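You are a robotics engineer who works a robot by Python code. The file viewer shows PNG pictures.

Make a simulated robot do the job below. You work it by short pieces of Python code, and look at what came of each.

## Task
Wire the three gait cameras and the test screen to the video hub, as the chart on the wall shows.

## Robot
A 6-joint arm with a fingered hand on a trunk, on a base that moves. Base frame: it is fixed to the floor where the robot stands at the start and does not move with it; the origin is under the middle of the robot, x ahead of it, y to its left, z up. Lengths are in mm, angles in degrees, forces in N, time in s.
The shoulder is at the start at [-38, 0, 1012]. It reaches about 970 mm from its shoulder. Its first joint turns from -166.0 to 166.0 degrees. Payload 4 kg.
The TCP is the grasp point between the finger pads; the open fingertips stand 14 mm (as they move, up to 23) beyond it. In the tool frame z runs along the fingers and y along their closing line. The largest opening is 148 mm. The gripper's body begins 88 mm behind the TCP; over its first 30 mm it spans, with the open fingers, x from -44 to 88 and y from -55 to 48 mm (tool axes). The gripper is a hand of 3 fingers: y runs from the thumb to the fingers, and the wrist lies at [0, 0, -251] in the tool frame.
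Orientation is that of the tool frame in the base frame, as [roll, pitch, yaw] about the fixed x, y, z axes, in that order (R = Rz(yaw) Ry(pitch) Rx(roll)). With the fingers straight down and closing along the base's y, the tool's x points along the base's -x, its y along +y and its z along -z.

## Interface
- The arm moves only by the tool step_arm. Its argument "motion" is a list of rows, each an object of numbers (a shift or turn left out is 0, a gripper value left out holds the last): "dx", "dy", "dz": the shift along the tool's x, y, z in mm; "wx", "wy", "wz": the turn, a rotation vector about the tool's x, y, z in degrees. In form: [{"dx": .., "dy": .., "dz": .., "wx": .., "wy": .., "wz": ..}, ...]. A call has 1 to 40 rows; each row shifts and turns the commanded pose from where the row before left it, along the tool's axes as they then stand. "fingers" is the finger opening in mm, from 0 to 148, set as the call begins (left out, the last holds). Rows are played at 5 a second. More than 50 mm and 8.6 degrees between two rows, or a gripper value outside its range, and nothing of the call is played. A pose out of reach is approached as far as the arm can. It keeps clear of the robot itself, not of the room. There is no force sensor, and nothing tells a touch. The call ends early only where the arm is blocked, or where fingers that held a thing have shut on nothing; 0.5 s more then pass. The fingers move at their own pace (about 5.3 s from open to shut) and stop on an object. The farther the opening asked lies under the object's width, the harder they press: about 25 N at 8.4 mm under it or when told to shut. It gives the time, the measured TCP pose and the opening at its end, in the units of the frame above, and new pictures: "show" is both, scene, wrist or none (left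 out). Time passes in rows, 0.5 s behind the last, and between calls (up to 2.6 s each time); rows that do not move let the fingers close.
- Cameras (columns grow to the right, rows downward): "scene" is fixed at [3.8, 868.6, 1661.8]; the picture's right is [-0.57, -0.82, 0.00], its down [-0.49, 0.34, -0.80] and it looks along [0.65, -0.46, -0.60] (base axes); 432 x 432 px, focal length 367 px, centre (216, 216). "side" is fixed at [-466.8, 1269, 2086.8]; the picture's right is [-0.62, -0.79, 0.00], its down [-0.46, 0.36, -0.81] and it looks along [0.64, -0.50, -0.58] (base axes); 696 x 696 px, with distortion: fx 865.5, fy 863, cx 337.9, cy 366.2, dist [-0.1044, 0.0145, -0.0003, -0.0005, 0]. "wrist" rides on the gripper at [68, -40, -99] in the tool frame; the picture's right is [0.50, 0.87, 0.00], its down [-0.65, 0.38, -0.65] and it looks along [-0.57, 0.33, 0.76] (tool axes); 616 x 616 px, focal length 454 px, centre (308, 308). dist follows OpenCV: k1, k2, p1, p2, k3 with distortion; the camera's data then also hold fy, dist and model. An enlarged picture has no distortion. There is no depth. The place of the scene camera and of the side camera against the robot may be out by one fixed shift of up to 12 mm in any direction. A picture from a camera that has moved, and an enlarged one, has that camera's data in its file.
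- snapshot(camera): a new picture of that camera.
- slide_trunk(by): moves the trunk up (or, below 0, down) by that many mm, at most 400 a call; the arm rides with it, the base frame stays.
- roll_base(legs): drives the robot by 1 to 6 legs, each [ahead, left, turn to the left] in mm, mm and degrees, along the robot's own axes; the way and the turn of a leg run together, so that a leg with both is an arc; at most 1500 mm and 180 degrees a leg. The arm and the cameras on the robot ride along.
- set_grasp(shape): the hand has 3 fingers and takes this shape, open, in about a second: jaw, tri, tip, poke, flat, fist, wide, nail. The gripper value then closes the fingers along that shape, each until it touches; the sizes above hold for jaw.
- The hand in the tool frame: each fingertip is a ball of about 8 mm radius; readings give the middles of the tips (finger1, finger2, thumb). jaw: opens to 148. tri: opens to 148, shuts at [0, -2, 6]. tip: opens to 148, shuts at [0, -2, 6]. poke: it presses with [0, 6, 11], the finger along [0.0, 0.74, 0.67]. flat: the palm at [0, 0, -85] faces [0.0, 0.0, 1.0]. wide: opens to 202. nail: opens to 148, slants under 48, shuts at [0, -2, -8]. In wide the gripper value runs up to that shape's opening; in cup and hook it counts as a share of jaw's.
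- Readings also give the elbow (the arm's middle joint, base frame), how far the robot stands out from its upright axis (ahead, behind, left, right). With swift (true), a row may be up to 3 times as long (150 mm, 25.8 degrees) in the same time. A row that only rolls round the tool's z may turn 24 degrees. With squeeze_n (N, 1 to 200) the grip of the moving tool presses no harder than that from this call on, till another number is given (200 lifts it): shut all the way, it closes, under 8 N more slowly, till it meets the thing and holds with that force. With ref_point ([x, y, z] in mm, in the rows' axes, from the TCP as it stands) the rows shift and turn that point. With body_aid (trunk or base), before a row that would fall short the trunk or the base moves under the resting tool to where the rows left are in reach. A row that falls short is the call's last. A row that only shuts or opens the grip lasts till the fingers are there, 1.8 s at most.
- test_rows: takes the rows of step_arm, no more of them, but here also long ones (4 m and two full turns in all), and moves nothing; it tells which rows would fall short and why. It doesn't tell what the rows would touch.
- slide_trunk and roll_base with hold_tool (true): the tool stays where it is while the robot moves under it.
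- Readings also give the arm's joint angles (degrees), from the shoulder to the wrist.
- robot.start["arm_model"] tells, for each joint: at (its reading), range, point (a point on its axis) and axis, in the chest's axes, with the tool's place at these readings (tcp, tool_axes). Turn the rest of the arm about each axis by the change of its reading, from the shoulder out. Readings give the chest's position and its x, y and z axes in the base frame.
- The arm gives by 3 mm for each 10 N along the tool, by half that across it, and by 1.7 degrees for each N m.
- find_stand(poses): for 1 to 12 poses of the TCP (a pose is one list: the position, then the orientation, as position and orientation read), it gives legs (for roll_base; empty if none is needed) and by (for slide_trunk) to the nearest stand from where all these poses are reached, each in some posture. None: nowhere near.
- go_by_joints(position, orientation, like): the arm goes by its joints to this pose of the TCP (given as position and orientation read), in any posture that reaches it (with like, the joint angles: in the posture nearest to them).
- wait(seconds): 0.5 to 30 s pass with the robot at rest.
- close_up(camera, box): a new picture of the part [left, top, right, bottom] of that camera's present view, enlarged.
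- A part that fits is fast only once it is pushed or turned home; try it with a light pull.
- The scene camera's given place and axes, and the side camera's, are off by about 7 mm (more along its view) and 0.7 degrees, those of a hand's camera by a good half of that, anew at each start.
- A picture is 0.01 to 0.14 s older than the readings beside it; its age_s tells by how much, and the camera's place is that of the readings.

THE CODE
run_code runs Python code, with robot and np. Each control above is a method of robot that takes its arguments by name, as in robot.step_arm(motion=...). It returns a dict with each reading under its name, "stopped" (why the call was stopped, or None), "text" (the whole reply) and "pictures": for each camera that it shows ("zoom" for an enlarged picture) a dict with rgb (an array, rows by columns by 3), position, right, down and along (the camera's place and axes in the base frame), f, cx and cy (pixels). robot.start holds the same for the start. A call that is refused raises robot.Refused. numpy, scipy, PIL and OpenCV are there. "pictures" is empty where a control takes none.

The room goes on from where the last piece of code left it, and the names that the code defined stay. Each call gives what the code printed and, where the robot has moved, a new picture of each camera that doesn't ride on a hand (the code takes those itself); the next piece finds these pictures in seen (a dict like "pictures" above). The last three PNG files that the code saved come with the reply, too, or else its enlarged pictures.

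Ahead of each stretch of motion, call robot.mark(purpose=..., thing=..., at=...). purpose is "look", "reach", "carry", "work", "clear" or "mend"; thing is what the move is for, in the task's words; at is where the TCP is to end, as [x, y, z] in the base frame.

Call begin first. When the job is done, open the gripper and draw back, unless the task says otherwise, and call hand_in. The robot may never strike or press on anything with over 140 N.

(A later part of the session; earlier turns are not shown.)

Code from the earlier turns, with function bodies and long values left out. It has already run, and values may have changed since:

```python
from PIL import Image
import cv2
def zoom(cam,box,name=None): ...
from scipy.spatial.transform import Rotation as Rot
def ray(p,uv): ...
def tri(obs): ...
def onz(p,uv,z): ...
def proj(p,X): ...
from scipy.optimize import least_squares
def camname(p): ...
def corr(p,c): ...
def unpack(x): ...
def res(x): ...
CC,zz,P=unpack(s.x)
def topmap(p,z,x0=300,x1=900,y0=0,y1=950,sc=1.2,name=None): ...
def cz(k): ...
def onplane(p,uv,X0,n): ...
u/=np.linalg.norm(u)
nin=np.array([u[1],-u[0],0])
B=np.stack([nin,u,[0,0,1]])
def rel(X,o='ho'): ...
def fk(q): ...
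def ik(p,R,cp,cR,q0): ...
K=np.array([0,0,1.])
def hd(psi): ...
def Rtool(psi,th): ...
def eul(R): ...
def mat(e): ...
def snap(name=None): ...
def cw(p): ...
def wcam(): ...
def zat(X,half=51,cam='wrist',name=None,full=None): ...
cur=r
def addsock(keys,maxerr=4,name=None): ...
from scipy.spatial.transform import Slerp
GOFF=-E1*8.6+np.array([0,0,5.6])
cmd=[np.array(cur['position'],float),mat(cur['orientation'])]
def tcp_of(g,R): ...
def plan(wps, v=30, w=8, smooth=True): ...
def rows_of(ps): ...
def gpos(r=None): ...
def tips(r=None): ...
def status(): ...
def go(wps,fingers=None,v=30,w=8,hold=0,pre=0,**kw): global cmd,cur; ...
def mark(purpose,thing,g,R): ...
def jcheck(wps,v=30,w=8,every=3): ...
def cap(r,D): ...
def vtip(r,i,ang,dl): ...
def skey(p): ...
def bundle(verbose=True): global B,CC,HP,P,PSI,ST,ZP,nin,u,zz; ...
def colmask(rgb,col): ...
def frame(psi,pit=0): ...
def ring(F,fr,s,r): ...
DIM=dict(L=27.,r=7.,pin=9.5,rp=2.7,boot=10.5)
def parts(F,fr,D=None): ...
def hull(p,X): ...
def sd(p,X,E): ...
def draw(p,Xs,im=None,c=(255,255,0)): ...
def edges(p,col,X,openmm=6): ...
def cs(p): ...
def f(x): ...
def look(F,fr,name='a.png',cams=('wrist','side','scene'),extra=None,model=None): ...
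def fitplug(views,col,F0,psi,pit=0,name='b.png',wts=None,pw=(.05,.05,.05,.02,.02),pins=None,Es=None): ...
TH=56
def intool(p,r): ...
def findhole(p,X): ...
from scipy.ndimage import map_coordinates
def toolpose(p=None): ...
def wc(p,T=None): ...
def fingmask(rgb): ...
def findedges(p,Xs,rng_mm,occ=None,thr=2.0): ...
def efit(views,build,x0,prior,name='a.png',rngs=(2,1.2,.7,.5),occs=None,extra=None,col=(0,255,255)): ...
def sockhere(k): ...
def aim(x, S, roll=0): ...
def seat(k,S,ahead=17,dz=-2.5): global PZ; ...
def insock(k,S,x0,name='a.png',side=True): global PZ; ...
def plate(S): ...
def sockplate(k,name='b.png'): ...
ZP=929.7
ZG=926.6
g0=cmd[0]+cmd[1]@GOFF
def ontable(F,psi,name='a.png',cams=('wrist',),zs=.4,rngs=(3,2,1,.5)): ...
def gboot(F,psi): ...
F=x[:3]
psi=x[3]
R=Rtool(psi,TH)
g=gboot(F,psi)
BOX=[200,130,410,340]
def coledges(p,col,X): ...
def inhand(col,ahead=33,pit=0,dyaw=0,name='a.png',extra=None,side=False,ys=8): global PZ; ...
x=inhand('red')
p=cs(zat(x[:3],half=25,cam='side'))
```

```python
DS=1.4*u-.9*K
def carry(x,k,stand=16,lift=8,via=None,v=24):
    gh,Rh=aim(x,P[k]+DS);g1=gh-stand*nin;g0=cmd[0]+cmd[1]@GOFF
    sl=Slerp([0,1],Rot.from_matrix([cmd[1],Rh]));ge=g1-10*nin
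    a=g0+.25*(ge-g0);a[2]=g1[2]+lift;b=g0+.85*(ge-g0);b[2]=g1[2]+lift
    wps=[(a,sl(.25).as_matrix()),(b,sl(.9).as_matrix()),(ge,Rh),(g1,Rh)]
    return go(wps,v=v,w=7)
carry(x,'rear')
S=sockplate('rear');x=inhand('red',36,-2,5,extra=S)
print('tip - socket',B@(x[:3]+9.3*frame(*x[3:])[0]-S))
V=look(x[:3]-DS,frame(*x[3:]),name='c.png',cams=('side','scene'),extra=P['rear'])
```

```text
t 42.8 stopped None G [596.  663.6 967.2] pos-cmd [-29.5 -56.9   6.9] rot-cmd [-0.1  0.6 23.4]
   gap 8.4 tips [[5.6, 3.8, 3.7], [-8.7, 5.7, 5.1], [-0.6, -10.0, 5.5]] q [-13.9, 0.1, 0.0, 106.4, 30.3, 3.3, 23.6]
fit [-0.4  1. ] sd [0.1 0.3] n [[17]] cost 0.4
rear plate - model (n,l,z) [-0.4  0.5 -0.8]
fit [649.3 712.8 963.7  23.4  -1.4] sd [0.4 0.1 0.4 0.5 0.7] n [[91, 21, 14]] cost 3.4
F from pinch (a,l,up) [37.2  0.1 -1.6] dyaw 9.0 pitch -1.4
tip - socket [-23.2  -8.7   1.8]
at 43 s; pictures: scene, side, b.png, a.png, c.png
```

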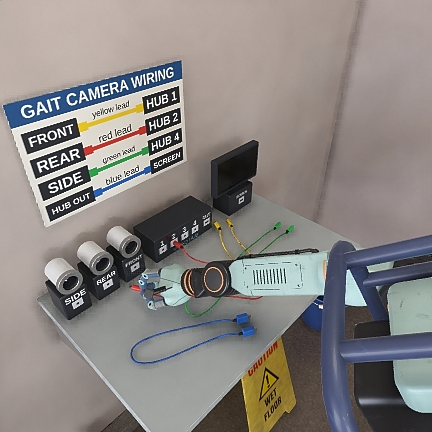

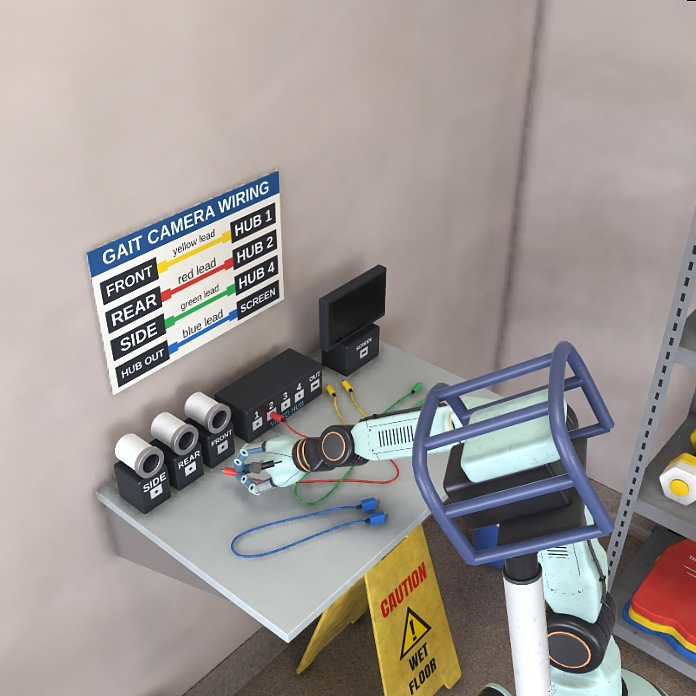

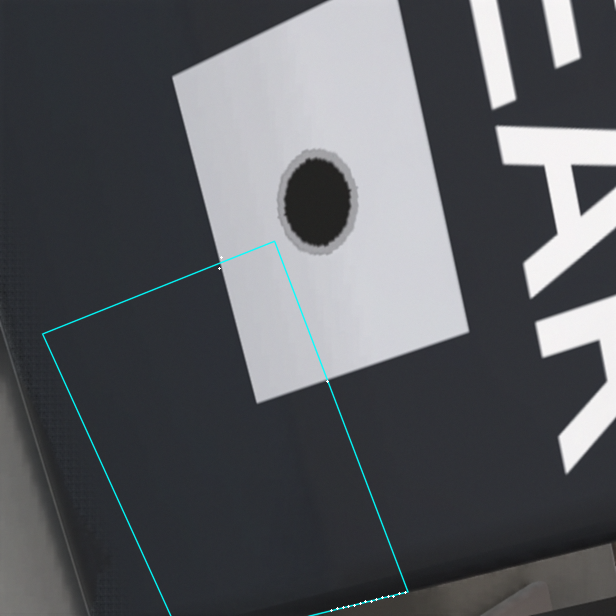

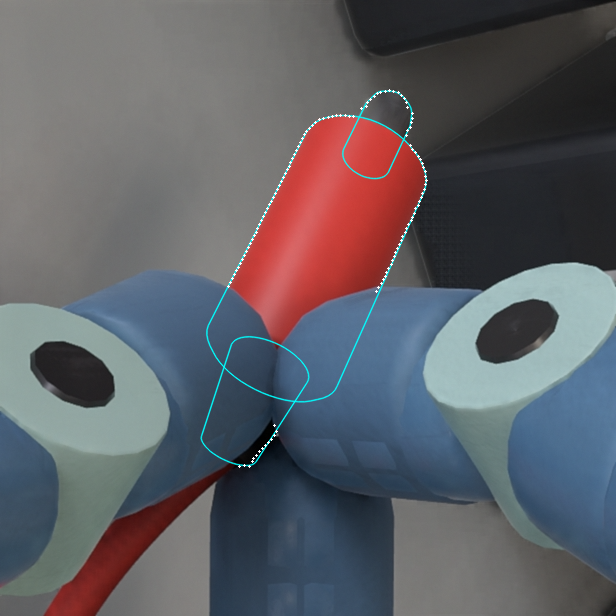

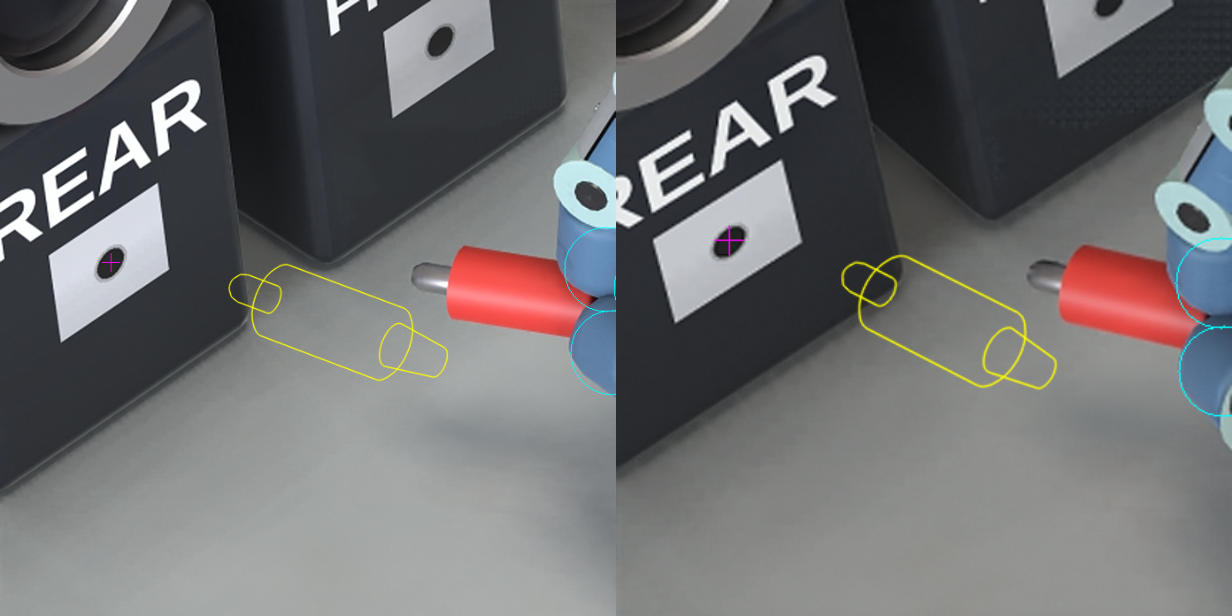

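```python
print(cur['text'])
gT,RT=cmd[0]+cmd[1]@GOFF,cmd[1].copy()
cmd=[np.array(cur['position'],float),mat(cur['orientation'])]
jcheck([(gT-10*nin,RT),(gT,RT)],v=10,w=3,every=1)
```

```text
clock: 42.8
position: [595.8, 663.7, 977.5]
orientation: [140.7, -46.2, 77.1]
finger_gap: 8.4
shape: jaw
fingertips: [[5.6, 3.8, 3.7], [-8.7, 5.7, 5.1], [-0.6, -10.0, 5.5]]
joint angles: [-13.9, 0.1, 0.0, 106.4, 30.3, 3.3, 23.6]
elbow: [123.6, 421.5, 1251.7]
out of reach, approached as far as the arm can: row 7 (row 7: the arm can't take that pose from this posture; short by 6.0 mm and 3.0 degrees)
joints allow a turn about the tool's z of: [160.0, -220.0]
trunk travel left (down, up): [-51.0, 265.0]
robot x, y, heading: [20.4, 391.6, 10.9]
stands out: [633.0, 314.0, 371.0, 260.0]
chest position: [-27.3, 383.9, 903.3]
chest axes: [[0.9544, 0.1831, -0.2357], [-0.1884, 0.9821, 0.0], [0.2315, 0.0444, 0.9718]]
0 [-15.3   0.7 105.9 -18.3   2.7  73.3] 0.0
1 [-17.6   1.6 105.1 -67.1   6.  124.3] 0.0
2 [-19.9   2.7 104.  -76.9  10.4 136.3] 0.0
3 [-22.1   3.9 102.7 -80.   14.9 141.5] 0.0
4 [-24.1   5.3 101.1 -80.9  19.3 144.6] 0.0
5 [-26.1   6.8  99.3 -81.   23.7 146.7] 0.0
6 [-27.9   8.5  97.3 -80.6  28.  148.3] 0.0
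7 [-29.6  10.3  94.9 -79.9  32.2 149.5] 0.0
8 [-30.   11.8  92.7 -78.9  33.9 149.2] 0.0
9 [-29.7  12.5  91.7 -78.3  33.7 148.4] 0.0
would fall short: row 2, 3, 4, 5, 6, 7 (row 2: the arm can't take that pose from this posture; short by 7.0 mm and 3.0 degrees; another posture of the arm reaches the last pose; with body_aid the robot looks for a place from which the rows are in reach)
fingertips at the last pose, as now bent (base frame): [[632.0, 720.0, 975.0], [628.0, 711.0, 965.0], [625.0, 728.0, 964.0]]
at 43 s; pictures: scene, side
```

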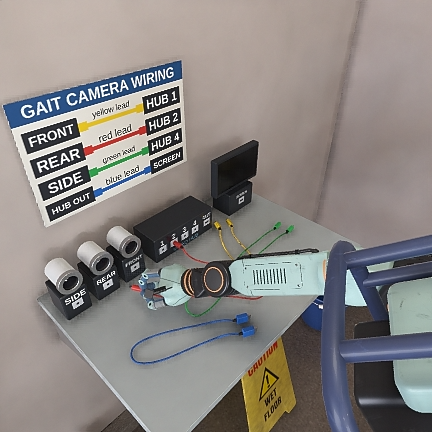

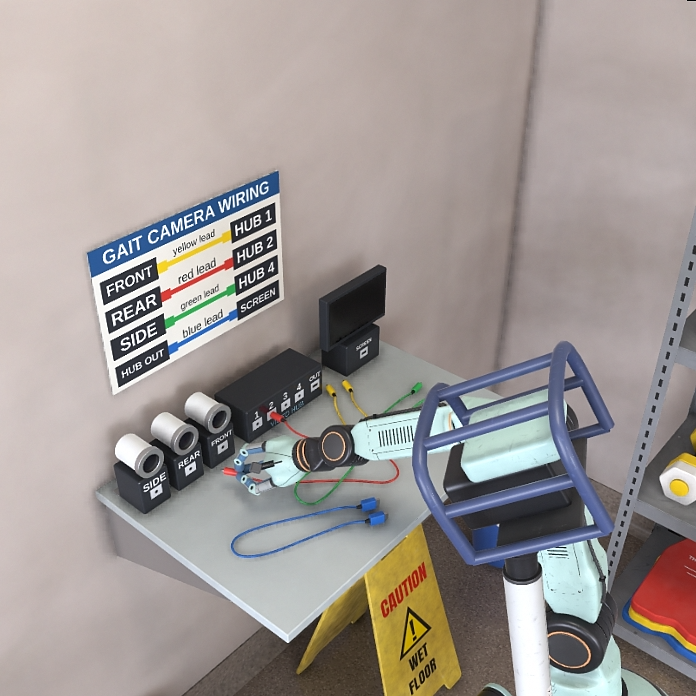

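```python
def dip(R,d):
    l=np.cross(K,R[:,2]);l/=np.linalg.norm(l);return Rot.from_rotvec(np.radians(d)*l).as_matrix()@R
def go(wps,fingers=None,v=30,w=8,hold=0,pre=0,**kw):
    global cur,cmd
    ps=[tuple(cmd)]*pre+(plan(wps,v,w) if wps else [])
    ps+=[ps[-1] if ps else tuple(cmd)]*hold
    if fingers is not None: kw['fingers']=fingers
    t=robot.test_rows(motion=rows_of(ps))['text']
    if not t.startswith('every row'): raise RuntimeError(t)
    cur=robot.step_arm(motion=rows_of(ps),**kw);cmd=list(ps[-1]);status()
    if cur['stopped'] or 'out of reach' in cur['text']:
        print(cur['text']);cmd=[np.array(cur['position'],float),mat(cur['orientation'])];raise RuntimeError('short')
    return cur
RT2=Rot.from_euler('z',-3.5,degrees=True).as_matrix()@RT;gT2=gT+2*u*0-6*nin
g0=cmd[0]+cmd[1]@GOFF;sl=Slerp([0,1],Rot.from_matrix([cmd[1],RT2]));ge=gT2-6*nin
wps=[(g0+.15*(ge-g0),dip(sl(.15).as_matrix(),8)),(g0+.55*(ge-g0),dip(sl(.55).as_matrix(),9)),(ge,RT2),(gT2,RT2)]
go(wps,v=15,w=5)
```

```text
t 44.9 stopped None G [619.  720.3 960.4] pos-cmd [-0.5  1.   0.1] rot-cmd [-0.   0.5 -0.1]
   gap 8.4 tips [[5.6, 3.8, 3.7], [-8.7, 5.7, 5.1], [-0.6, -10.0, 5.5]] q [-31.5, 12.7, 0.0, 91.0, -76.9, 38.6, 149.5]
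at 45 s; pictures: scene, side
```

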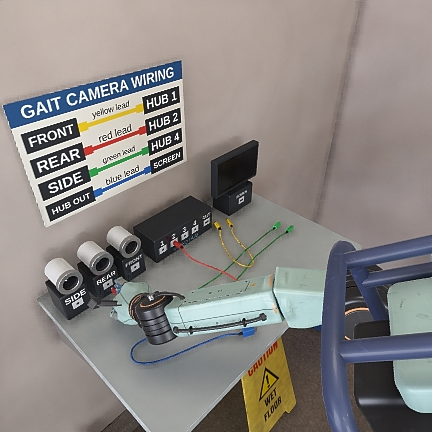

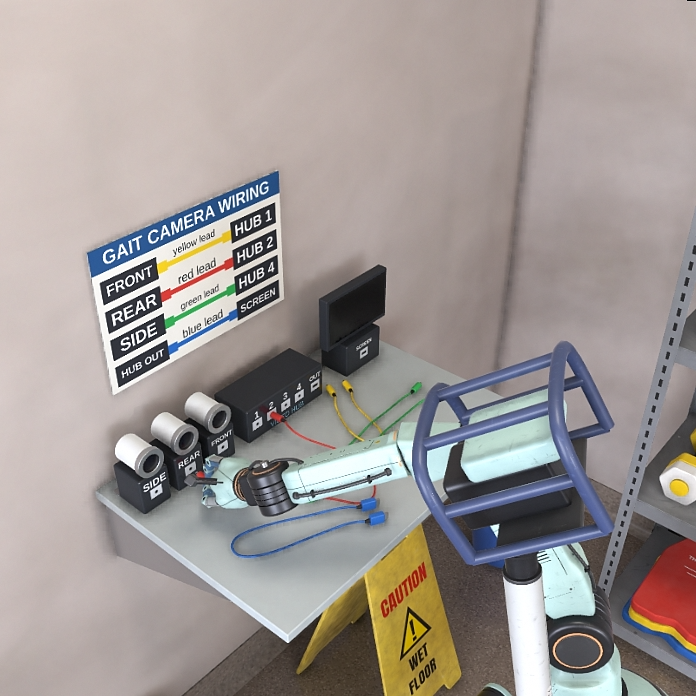

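```python
cmd[0]=cmd[0]+[-.25,.5,0];cmd[1]=Rot.from_rotvec(np.radians([0,.25,0])).as_matrix()@cmd[1]
S=sockplate('rear');x=inhand('red',36,-2,9,extra=S)
print('tip - socket',B@(x[:3]+9.3*frame(*x[3:])[0]-S))
V=look(x[:3]-(S-P['rear']),frame(*x[3:]),name='c.png',cams=('side','scene'),extra=P['rear'])
```

```text
fit [-3.3  1.2] sd [0. 0.] n [[193]] cost 3.4
rear plate - model (n,l,z) [ 1.4  3.1 -1. ]
fit [657.2 727.1 960.3  11.1  -2.5] sd [0.4 0.2 0.3 0.4 0.6] n [[92, 21, 12]] cost 2.7
F from pinch (a,l,up) [37.2  0.  -1.6] dyaw 9.5 pitch -2.5
tip - socket [-14.2  -0.8  -1.5]
at 45 s; pictures: b.png, a.png, c.png
```

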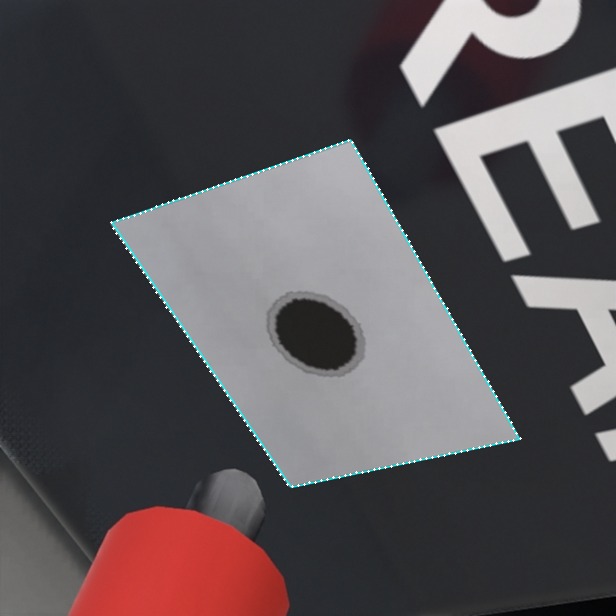

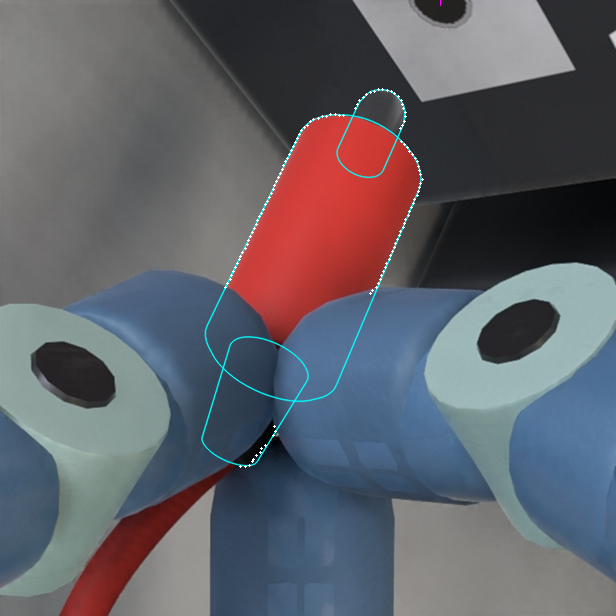

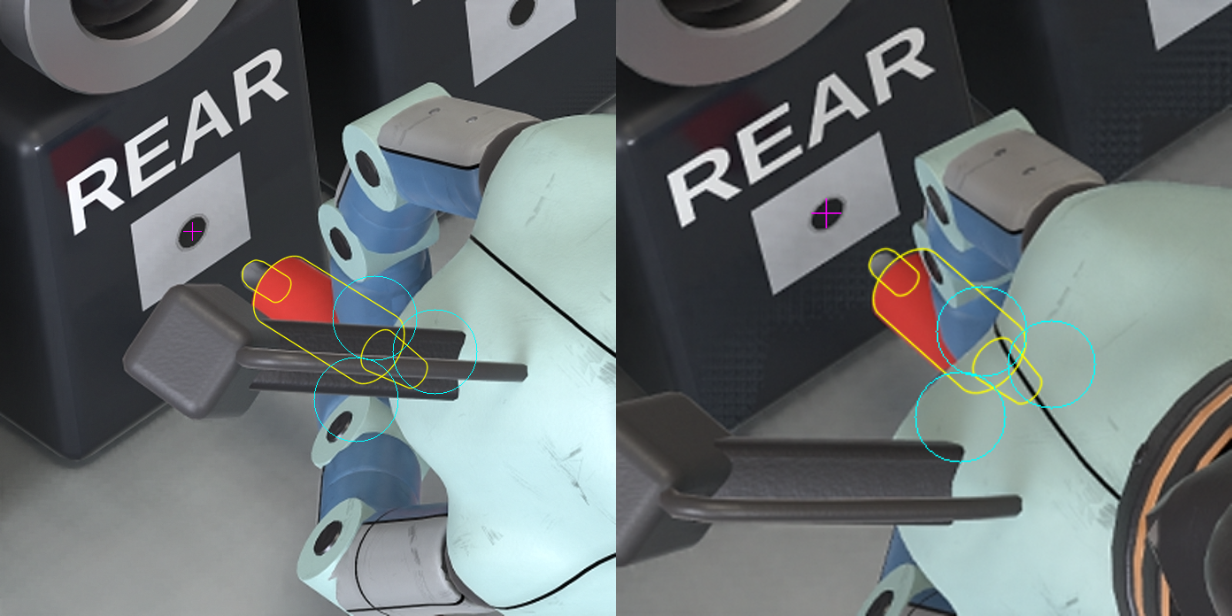

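```python
gh,Rh=aim(x,S)
mark('work','second red lead plug into REAR',gh+5*nin,Rh)
go([(gh-13*nin,Rh),(gh-4*nin,Rh)],v=5)
def insock(k,S,x0,name='a.png'):
    global PZ
    PZ=wc(zoom('wrist',BOX))
    def build(x):
        fr=frame(PSI+x[1],x[2]);return parts(S+x[3]*u+x[4]*K-x[0]*fr[0],fr,dict(DIM,pin=.5,rp=.4))
    return efit([PZ],build,np.r_[x0,0,0],lambda x:[(x[1]-x0[1])/4,x[2]/15,x[3]/.4,x[4]/.4],name=name,extra=S,rngs=(2.5,1.5,.7,.5))
def chk(k,x0,name='a.png'):
    S2=sockplate(k,name=None);x=insock(k,S2,x0,name=name);print('OUT by %.1f yaw %.1f pitch %.1f'%tuple(x[:3]),'give',B@(np.array(cur['position'])-cmd[0]),'tips',((tips()-S2)@B.T).round(1).tolist());return x
chk('rear',[4,0,0]);
```

```text
t 46.2 stopped None G [636.3 723.5 960.2] pos-cmd [-2.1 -0.8  0.4] rot-cmd [-0.1  0.4 -0.1]
   gap 8.4 tips [[5.6, 3.8, 3.7], [-8.7, 5.7, 5.1], [-0.6, -10.0, 5.5]] q [-30.5, 14.9, 0.0, 89.1, -81.2, 37.5, 153.1]
fit [-3.6  1.7] sd [0. 0.] n [[144]] cost 3.5
rear plate - model (n,l,z) [ 1.5  3.5 -1.4]
fit [ 3.1  1.7  0.8  0.1 -0.2] sd [0.5 1.8 2.4 0.3 0.3] n [[106, 0, 0]] cost 4.0
OUT by 3.1 yaw 1.7 pitch 0.8 give [-2.2 -0.4  0.4] tips [[-39.0, -1.8, 13.4], [-44.8, -10.0, 2.9], [-42.2, 7.4, 1.8]]
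at 46 s; pictures: scene, side, a.png
```

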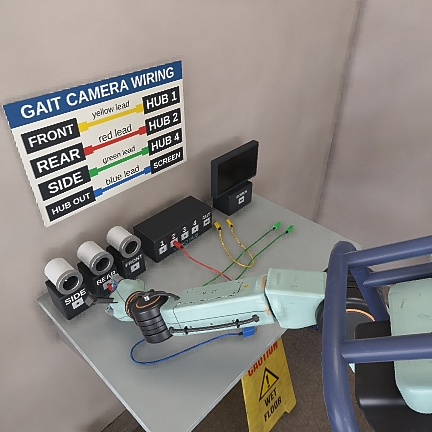

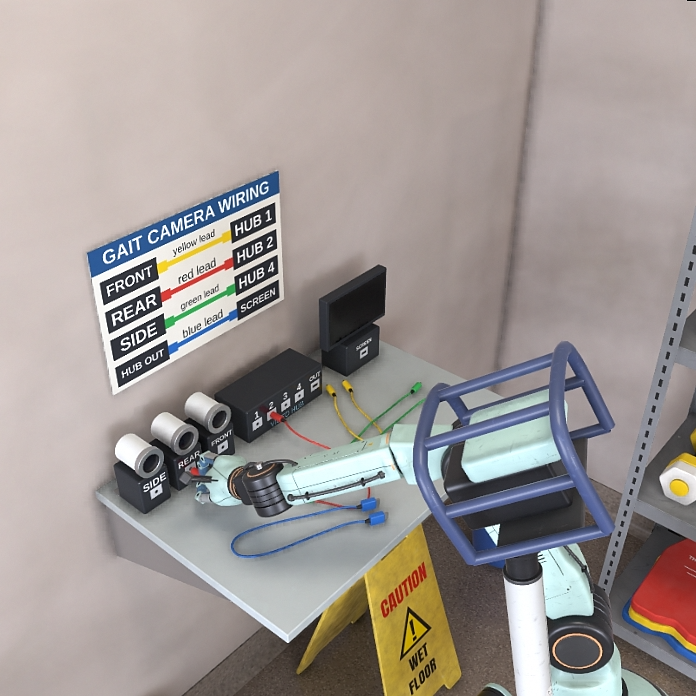

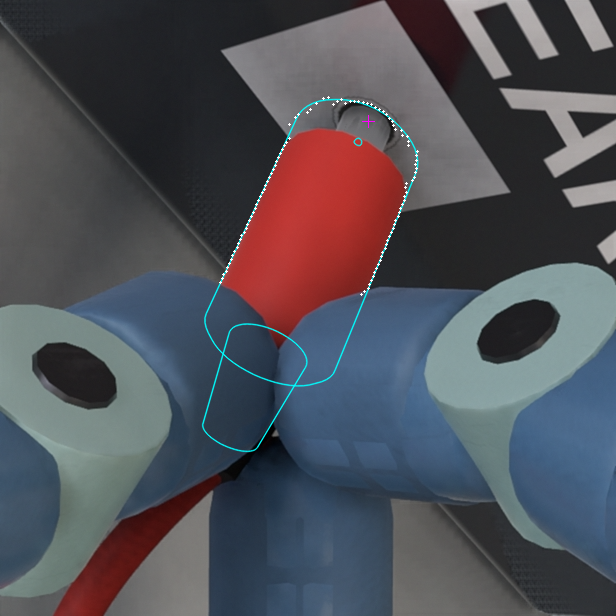

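```python
Rp=Rtool(PSI-2,TH+3);gp=gh+.8*u
go([(gp+0*nin,Rp),(gp+8.5*nin,Rp)],v=3,w=4)
def insock(k,S,x0,name='a.png'):
    global PZ
    PZ=wc(zoom('wrist',BOX))
    def build(x):
        fr=frame(PSI+x[1],x[2]);return parts(S+x[3]*u+x[4]*K-x[0]*fr[0],fr,dict(DIM,pin=.5,rp=.4))
    prior=lambda x:[x[1]/4,x[2]/8,x[3]/.4,x[4]/.4]
    x=np.r_[x0,0,0.];E=edges(PZ,COL,S-12*nin,openmm=5);sc=PZ['f']/140
    def f(x,c):
        r=sd(PZ,build(x)[0],E)/sc;r=np.sign(r)*c*np.sqrt(np.log1p((r/c)**2));return np.r_[r/.5,prior(x)]
    for c in(3,1,.3):x=least_squares(f,x,args=(c,)).x
    return efit([PZ],build,x,prior,name=name,extra=S,rngs=(.8,.5))
COL='red';chk('rear',[1,0,0]);
```

```text
t 47.7 stopped None G [644.4 727.5 960.8] pos-cmd [-6.   0.1  1.1] rot-cmd [-0.3  0.2 -0.1]
   gap 9.5 tips [[5.1, 2.7, 2.4], [-10.5, 5.3, 5.3], [0.2, -8.9, 4.5]] q [-27.3, 14.0, 0.0, 89.2, -77.2, 28.5, 145.4]
fit [ 2.5 -2.7] sd [0.3 0.1] n [[35]] cost 0.8
rear plate - model (n,l,z) [-0.2 -3.   2.1]
fit [-1.2 -0.7  2.7  0.  -0. ] sd [0.7 4.  8.  0.4 0.4] n [[16, 0, 7]] cost 9.6
OUT by -1.2 yaw -0.7 pitch 2.7 give [-5.9  1.2  1.1] tips [[-29.7, 8.3, 10.3], [-33.9, -1.6, -1.6], [-32.8, 16.0, 0.6]]
at 48 s; pictures: scene, side, a.png
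```

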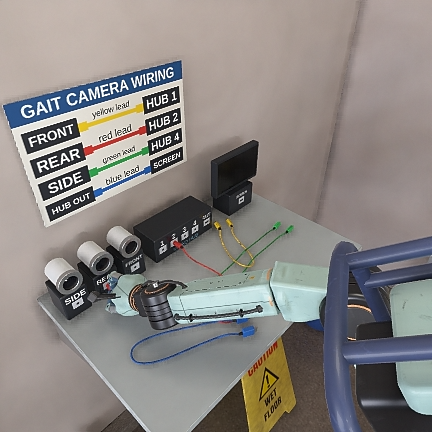

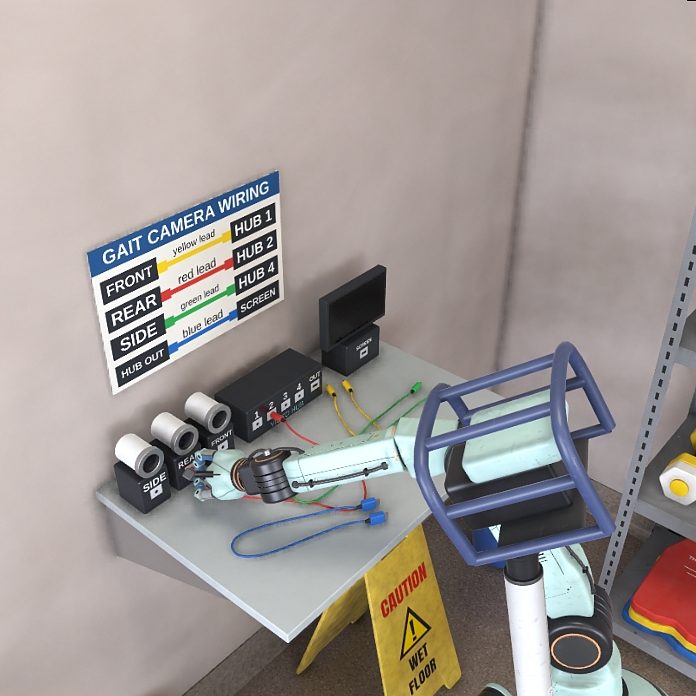

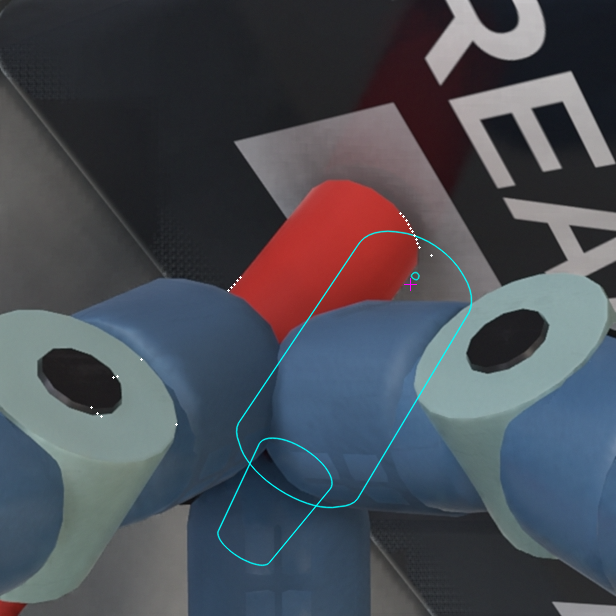

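```python
def toolpose():
    d=np.linalg.norm(np.array(cur['position'])-cmd[0]);a=.4 if d<1.8 else .9
    return (1-a)*cmd[0]+a*np.array(cur['position']),Slerp([0,1],Rot.from_matrix([cmd[1],mat(cur['orientation'])]))(.5).as_matrix()
def sockplate(k,name='b.png'):
    p=wc(zat(P[k]+5*u,half=80));o=p['position'];d=(P[k]-o)/np.linalg.norm(P[k]-o);e1=np.cross(d,K);e1/=np.linalg.norm(e1);e2=np.cross(d,e1)
    h=cv2.cvtColor(cv2.GaussianBlur(p['rgb'],(0,0),1),cv2.COLOR_RGB2HSV);oc=(fingmask(p['rgb'])|((h[...,1]>110)&(h[...,2]>90))).astype(np.uint8);occ=cv2.dilate(oc,np.ones((25,25)))
    br=np.where(oc>0,0,np.where((h[...,2]>75)&(h[...,1]<60),1,-1)).astype(np.float32)
    t=np.linspace(-1,1,25);rim=lambda m:np.vstack([P[k]+np.outer(t*(13.5+m),u)+s*(10.9+m)*K for s in(-1,1)]+[P[k]+np.outer(t*(10.9+m),K)+s*(13.5+m)*u for s in(-1,1)])
    def sc(X):
        uv=proj(p,X);return map_coordinates(br,[uv[:,1],uv[:,0]],order=0).sum()
    ri,ro=rim(-.8),rim(.8)
    x0=max(((a,b) for a in np.arange(-9,9.1,.6) for b in np.arange(-9,9.1,.6)),key=lambda x:sc(ri+x[0]*e1+x[1]*e2)-sc(ro+x[0]*e1+x[1]*e2))
    x=efit([p],lambda x:[plate(P[k]+x[0]*e1+x[1]*e2)],x0,lambda x:x/5,name=name,rngs=(1.5,1,.5),occs=[occ])
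    S=P[k]+x[0]*e1+x[1]*e2;print(k,'plate - model (n,l,z)',B@(S-P[k]));return S
chk('rear',[1,0,0]);
V=look(P['rear'],frame(PSI),name='c.png',cams=('side','scene'))
```

```text
fit [-3.4  1.6] sd [0.1 0.1] n [[108]] cost 2.5
rear plate - model (n,l,z) [ 1.3  3.3 -1.2]
fit [ 1.5 -2.9  4.8  0.3 -0.3] sd [0.5 1.3 1.9 0.2 0.3] n [[79, 0, 6]] cost 1.9
OUT by 1.5 yaw -2.9 pitch 4.8 give [-5.9  1.2  1.1] tips [[-31.2, 2.0, 13.6], [-35.4, -7.9, 1.7], [-34.3, 9.7, 3.9]]
at 48 s; pictures: a.png, c.png
```

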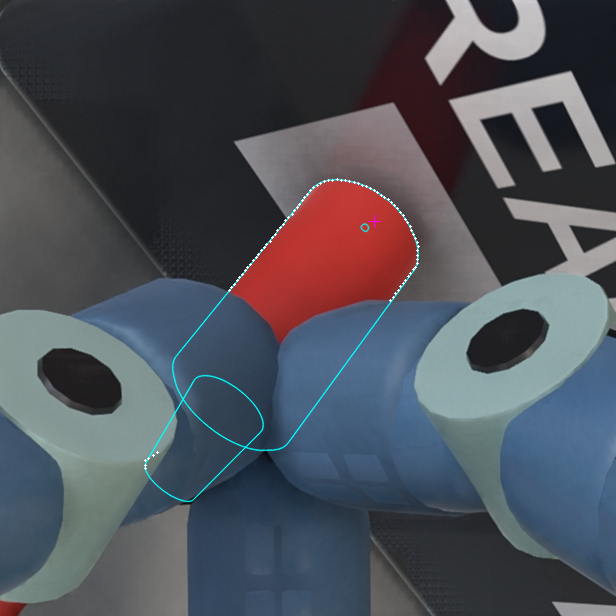

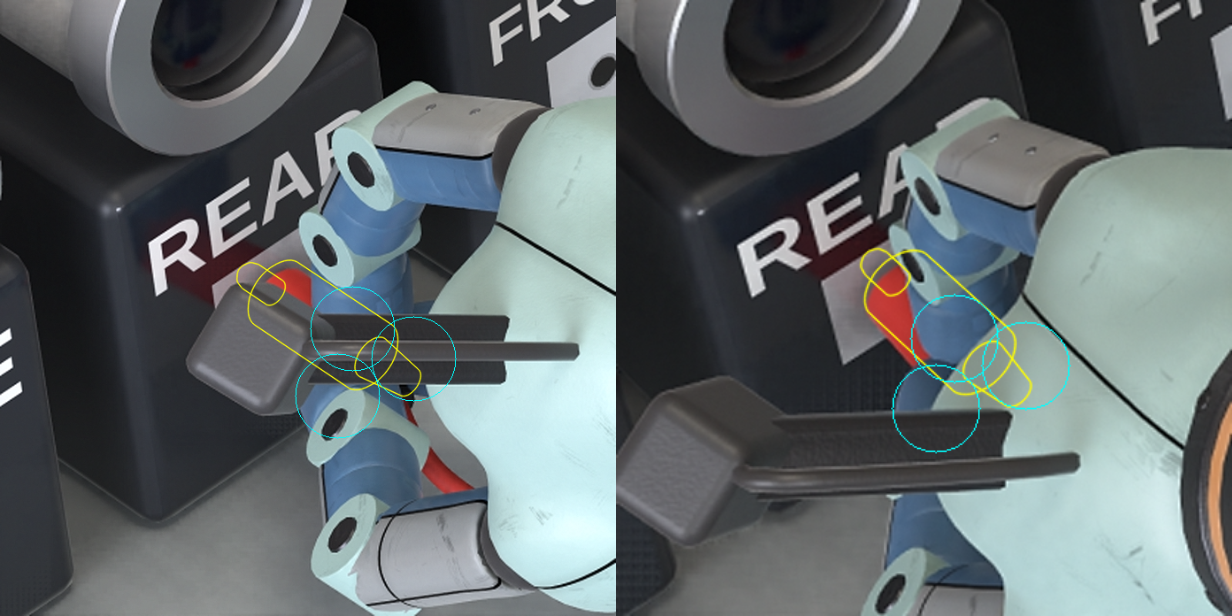

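```python
gp=gp-2.2*u+2.3*K
go([(gp+8*nin,Rp)],v=2,hold=1)
chk('rear',[1,0,0]);
```

```text
t 48.4 stopped None G [646.5 724.9 961.6] pos-cmd [-4.  -0.3 -0.4] rot-cmd [-0.2  0.  -0.3]
   gap 9.4 tips [[5.1, 2.7, 2.4], [-9.6, 4.9, 5.1], [0.2, -8.9, 4.5]] q [-27.0, 13.7, 0.0, 89.2, -76.9, 28.1, 144.9]
fit [-3.1  2.1] sd [0. 0.] n [[120]] cost 1.5
rear plate - model (n,l,z) [ 0.8  3.3 -1.6]
fit [-0.4  2.1  1.4 -0.1 -0.1] sd [0.4 1.  1.7 0.2 0.3] n [[85, 0, 8]] cost 1.9
OUT by -0.4 yaw 2.1 pitch 1.4 give [-3.9  0.5 -0.4] tips [[-29.2, -0.9, 14.8], [-33.3, -10.1, 3.5], [-32.3, 6.8, 5.1]]
at 48 s; pictures: scene, side, a.png
```

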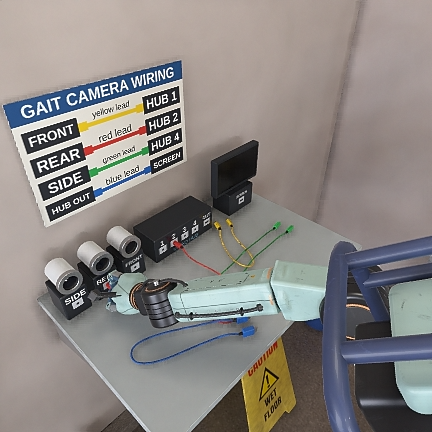

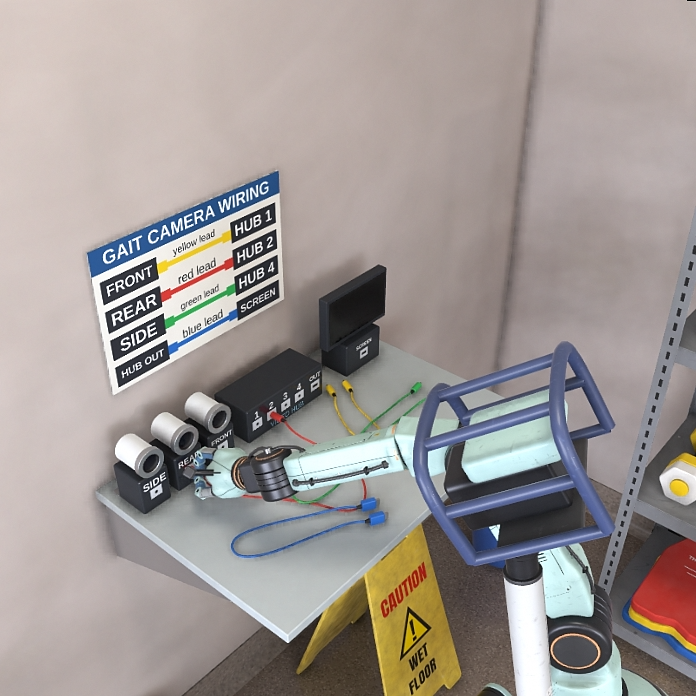

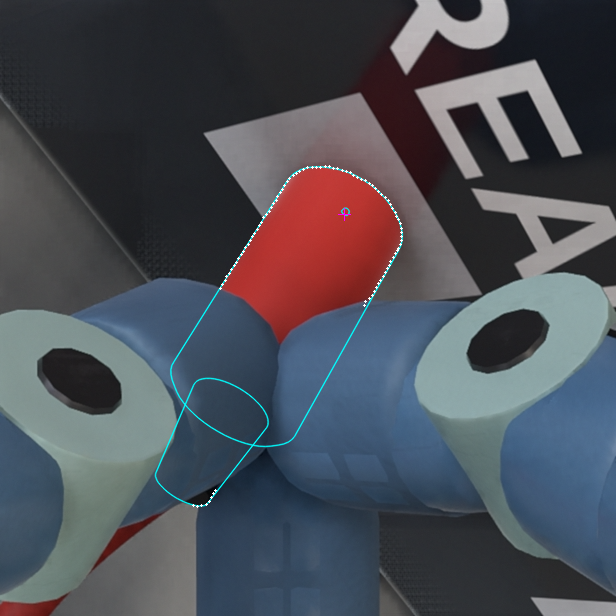

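```python
print(B@(gp+8*nin-S))
go([(gp+1*nin+.5*u,Rp)],v=2.5)
chk('rear',[0.5,0,0]);
def fromside(F,psi,col,name='b.png',cams=('side','scene')):
    vs=[cs(zat(F-15*hd(psi),half=30 if c=='side' else 22,cam=c)) for c in cams]
    build=lambda x:parts(x[:3],frame(x[3],x[4]));prior=lambda x:[(x[2]-930.2)/.1,x[4]/.5]
    Es=[edges(p,col,F-14*hd(psi),openmm=7) for p in vs];x=np.r_[F,psi,0]
    def f(x,c):
        r=np.concatenate([sd(p,build(x)[0],E)*np.linalg.norm(F-p['position'])/p['f'] for p,E in zip(vs,Es) if len(E)]);r=np.sign(r)*c*np.sqrt(np.log1p((r/c)**2));return np.r_[r/.5,prior(x)]
    for c in(10,3,1,.4):x=least_squares(f,x,args=(c,)).x
    return efit(vs,build,x,prior,name=name,rngs=(1.2,.8),col=(255,0,255))
Y1=fromside(P['y1r']+37.8*hd(-14),-14,'yellow');Y2=fromside(P['y2r']+37.8*hd(-14),-14,'yellow',name='c.png')
print(B@(Y1[:3]-P['ho']),B@(Y2[:3]-P['ho']))
```

```text
[-30.5  -1.3   0.6]
t 49.7 stopped None G [643.1 723.9 963. ] pos-cmd [-0.4 -0.4  1. ] rot-cmd [-0.1 -0.1 -0.2]
   gap 8.3 tips [[7.5, 3.4, 4.0], [-8.5, 4.7, 3.6], [0.2, -8.9, 4.5]] q [-27.3, 13.1, 0.0, 90.4, -78.5, 28.3, 146.7]
fit [-3.7  1.5] sd [0. 0.] n [[140]] cost 2.7
rear plate - model (n,l,z) [ 1.4  3.6 -1.2]
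fit [ 0.1  1.6  0.7  0.  -0.2] sd [0.6 2.2 3.6 0.2 0.3] n [[95, 0, 0]] cost 1.5
OUT by 0.1 yaw 1.6 pitch 0.7 give [-0.5 -0.3  1. ] tips [[-30.7, -1.0, 17.0], [-38.2, -9.9, 5.9], [-36.5, 6.2, 6.1]]
fit [759.  334.4 930.2 -13.8   0.2] sd [0.1 0.1 0.1 0.1 0.2] n [[132, 17, 26], [133, 17, 29]] cost 22.4
fit [749.5 295.2 930.2 -14.    0.2] sd [0.1 0.1 0.1 0.2 0.2] n [[133, 16, 27], [132, 17, 27]] cost 18.9
[  1.5 -45.7 -32.3] [-15.4 -82.4 -32.3]
at 50 s; pictures: scene, side, a.png, b.png, c.png
```

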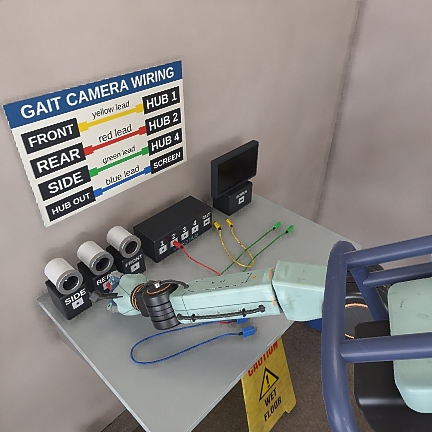

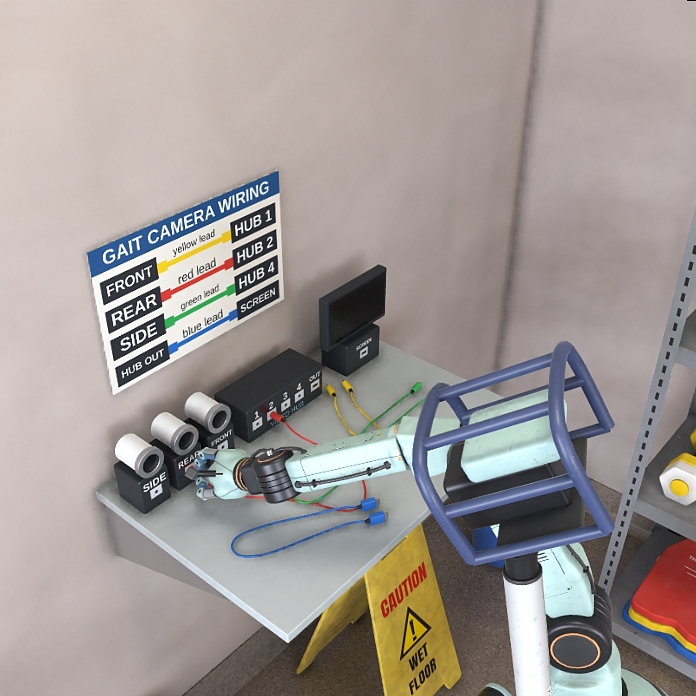

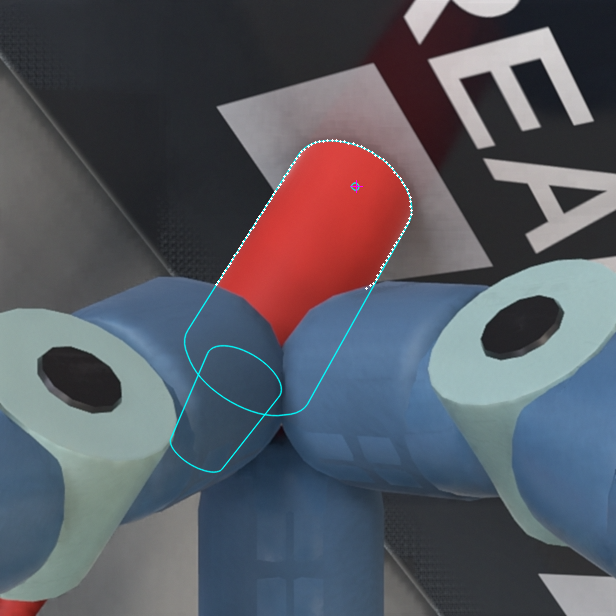

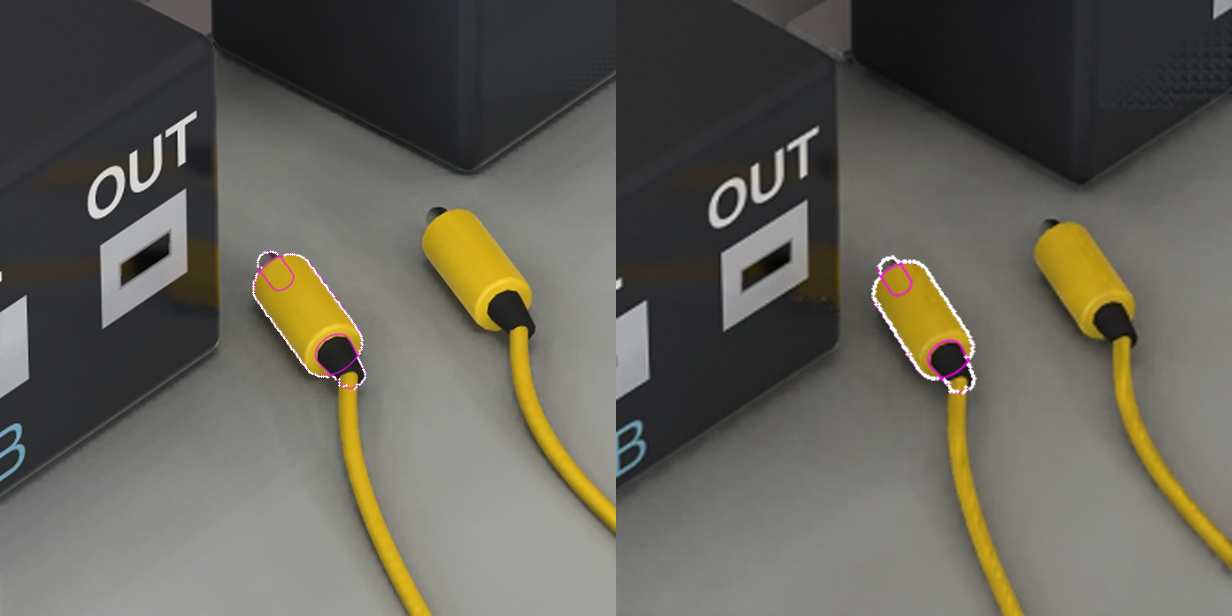

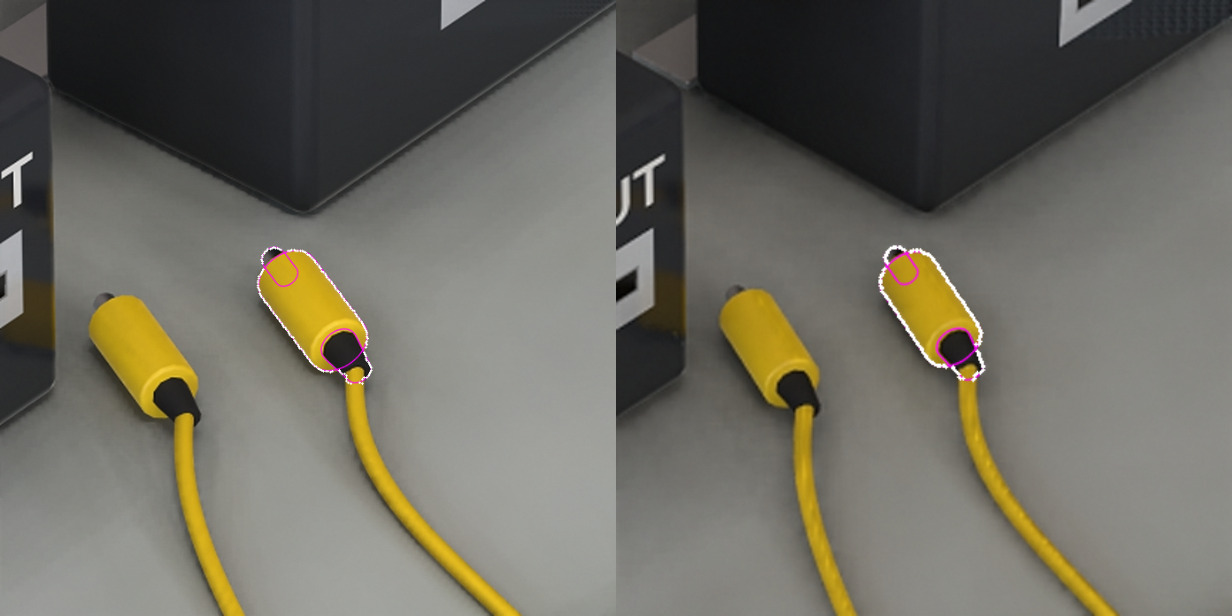

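```python
def transit(F,psi,h=1005,dp=10,back=14,hov=(8,18),th=None):
    R=Rtool(psi,th or TH);g=gboot(F,psi);g0=cmd[0]+cmd[1]@GOFF;sl=Slerp([0,1],Rot.from_matrix([cmd[1],R]))
    a=g0-back*nin+[0,0,18];e=g-hov[0]*hd(psi)+[0,0,hov[1]];d=e-10*hd(psi)+[0,0,18]
    b=a+.2*(d-a)-10*nin;b[2]=h;c=a+.8*(d-a)-10*nin;c[2]=h-8
    return [(a,dip(cmd[1],2)),(b,dip(sl(.2).as_matrix(),dp)),(c,dip(sl(.85).as_matrix(),dp)),(d,dip(R,3)),(e,R)],g,R
cmd[0]=cmd[0]-1.0*u-.5*nin
F=Y1[:3]+DS;psi=Y1[3];wps,g,R=transit(F,psi)
jcheck(wps,v=38,every=2)
mark('clear','red lead plug in REAR',*wps[0])
go([],fingers=15,hold=1)
mark('reach','yellow lead plug',g,R)
go(wps,v=38)
x=ontable(F,psi);snap('b.png');zat(P['rear']-15*nin,half=25,cam='side',name='c.png');
```

```text
0 [-27.7  11.1  90.  -70.9  29.2 139.1] 0.0
2 [-21.6   7.4  86.  -44.6  34.3 113.3] 0.0
4 [-14.    5.5  86.8 -37.   34.  106.2] 0.0
6 [ -6.    4.9  87.4 -31.   32.4 100.5] 0.0
8 [  2.1   5.8  86.1 -24.2  31.6  93.7] 0.0
10 [  9.    7.8  88.9 -26.1  22.7  95.3] 0.0
12 [ 11.7  11.1  93.  -51.   12.1 120.2] 0.0
every row is in reach
fingertips at the last pose, as now bent (base frame): [[723.0, 344.0, 960.0], [715.0, 337.0, 950.0], [718.0, 353.0, 950.0]]
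t 50.6 stopped None G [643.1 723.9 962.9] pos-cmd [-0.1  0.7  0.9] rot-cmd [-0.1 -0.1 -0.3]
   gap 13.9 tips [[13.2, 7.1, 5.9], [-12.8, 8.1, 6.2], [-0.2, -15.0, 6.4]] q [-27.2, 13.1, 0.0, 90.4, -78.5, 28.3, 146.7]
t 53.7 stopped None G [716.2 347.8 948.6] pos-cmd [-1.   1.9  4. ] rot-cmd [-0.2 -0.1 -0.2]
   gap 14.5 tips [[13.2, 7.1, 5.9], [-14.2, 8.0, 5.9], [-0.2, -15.0, 6.4]] q [11.5, 10.6, 0.0, 93.1, -51.2, 12.5, 120.4]
fit [760.3 336.9 929.3 -14.   -0.2] sd [0.3 0.3 0.4 0.5 0.7] n [[114, 22, 0]] cost 3.8
at 54 s; pictures: scene, side, a.png, b.png, c.png
```

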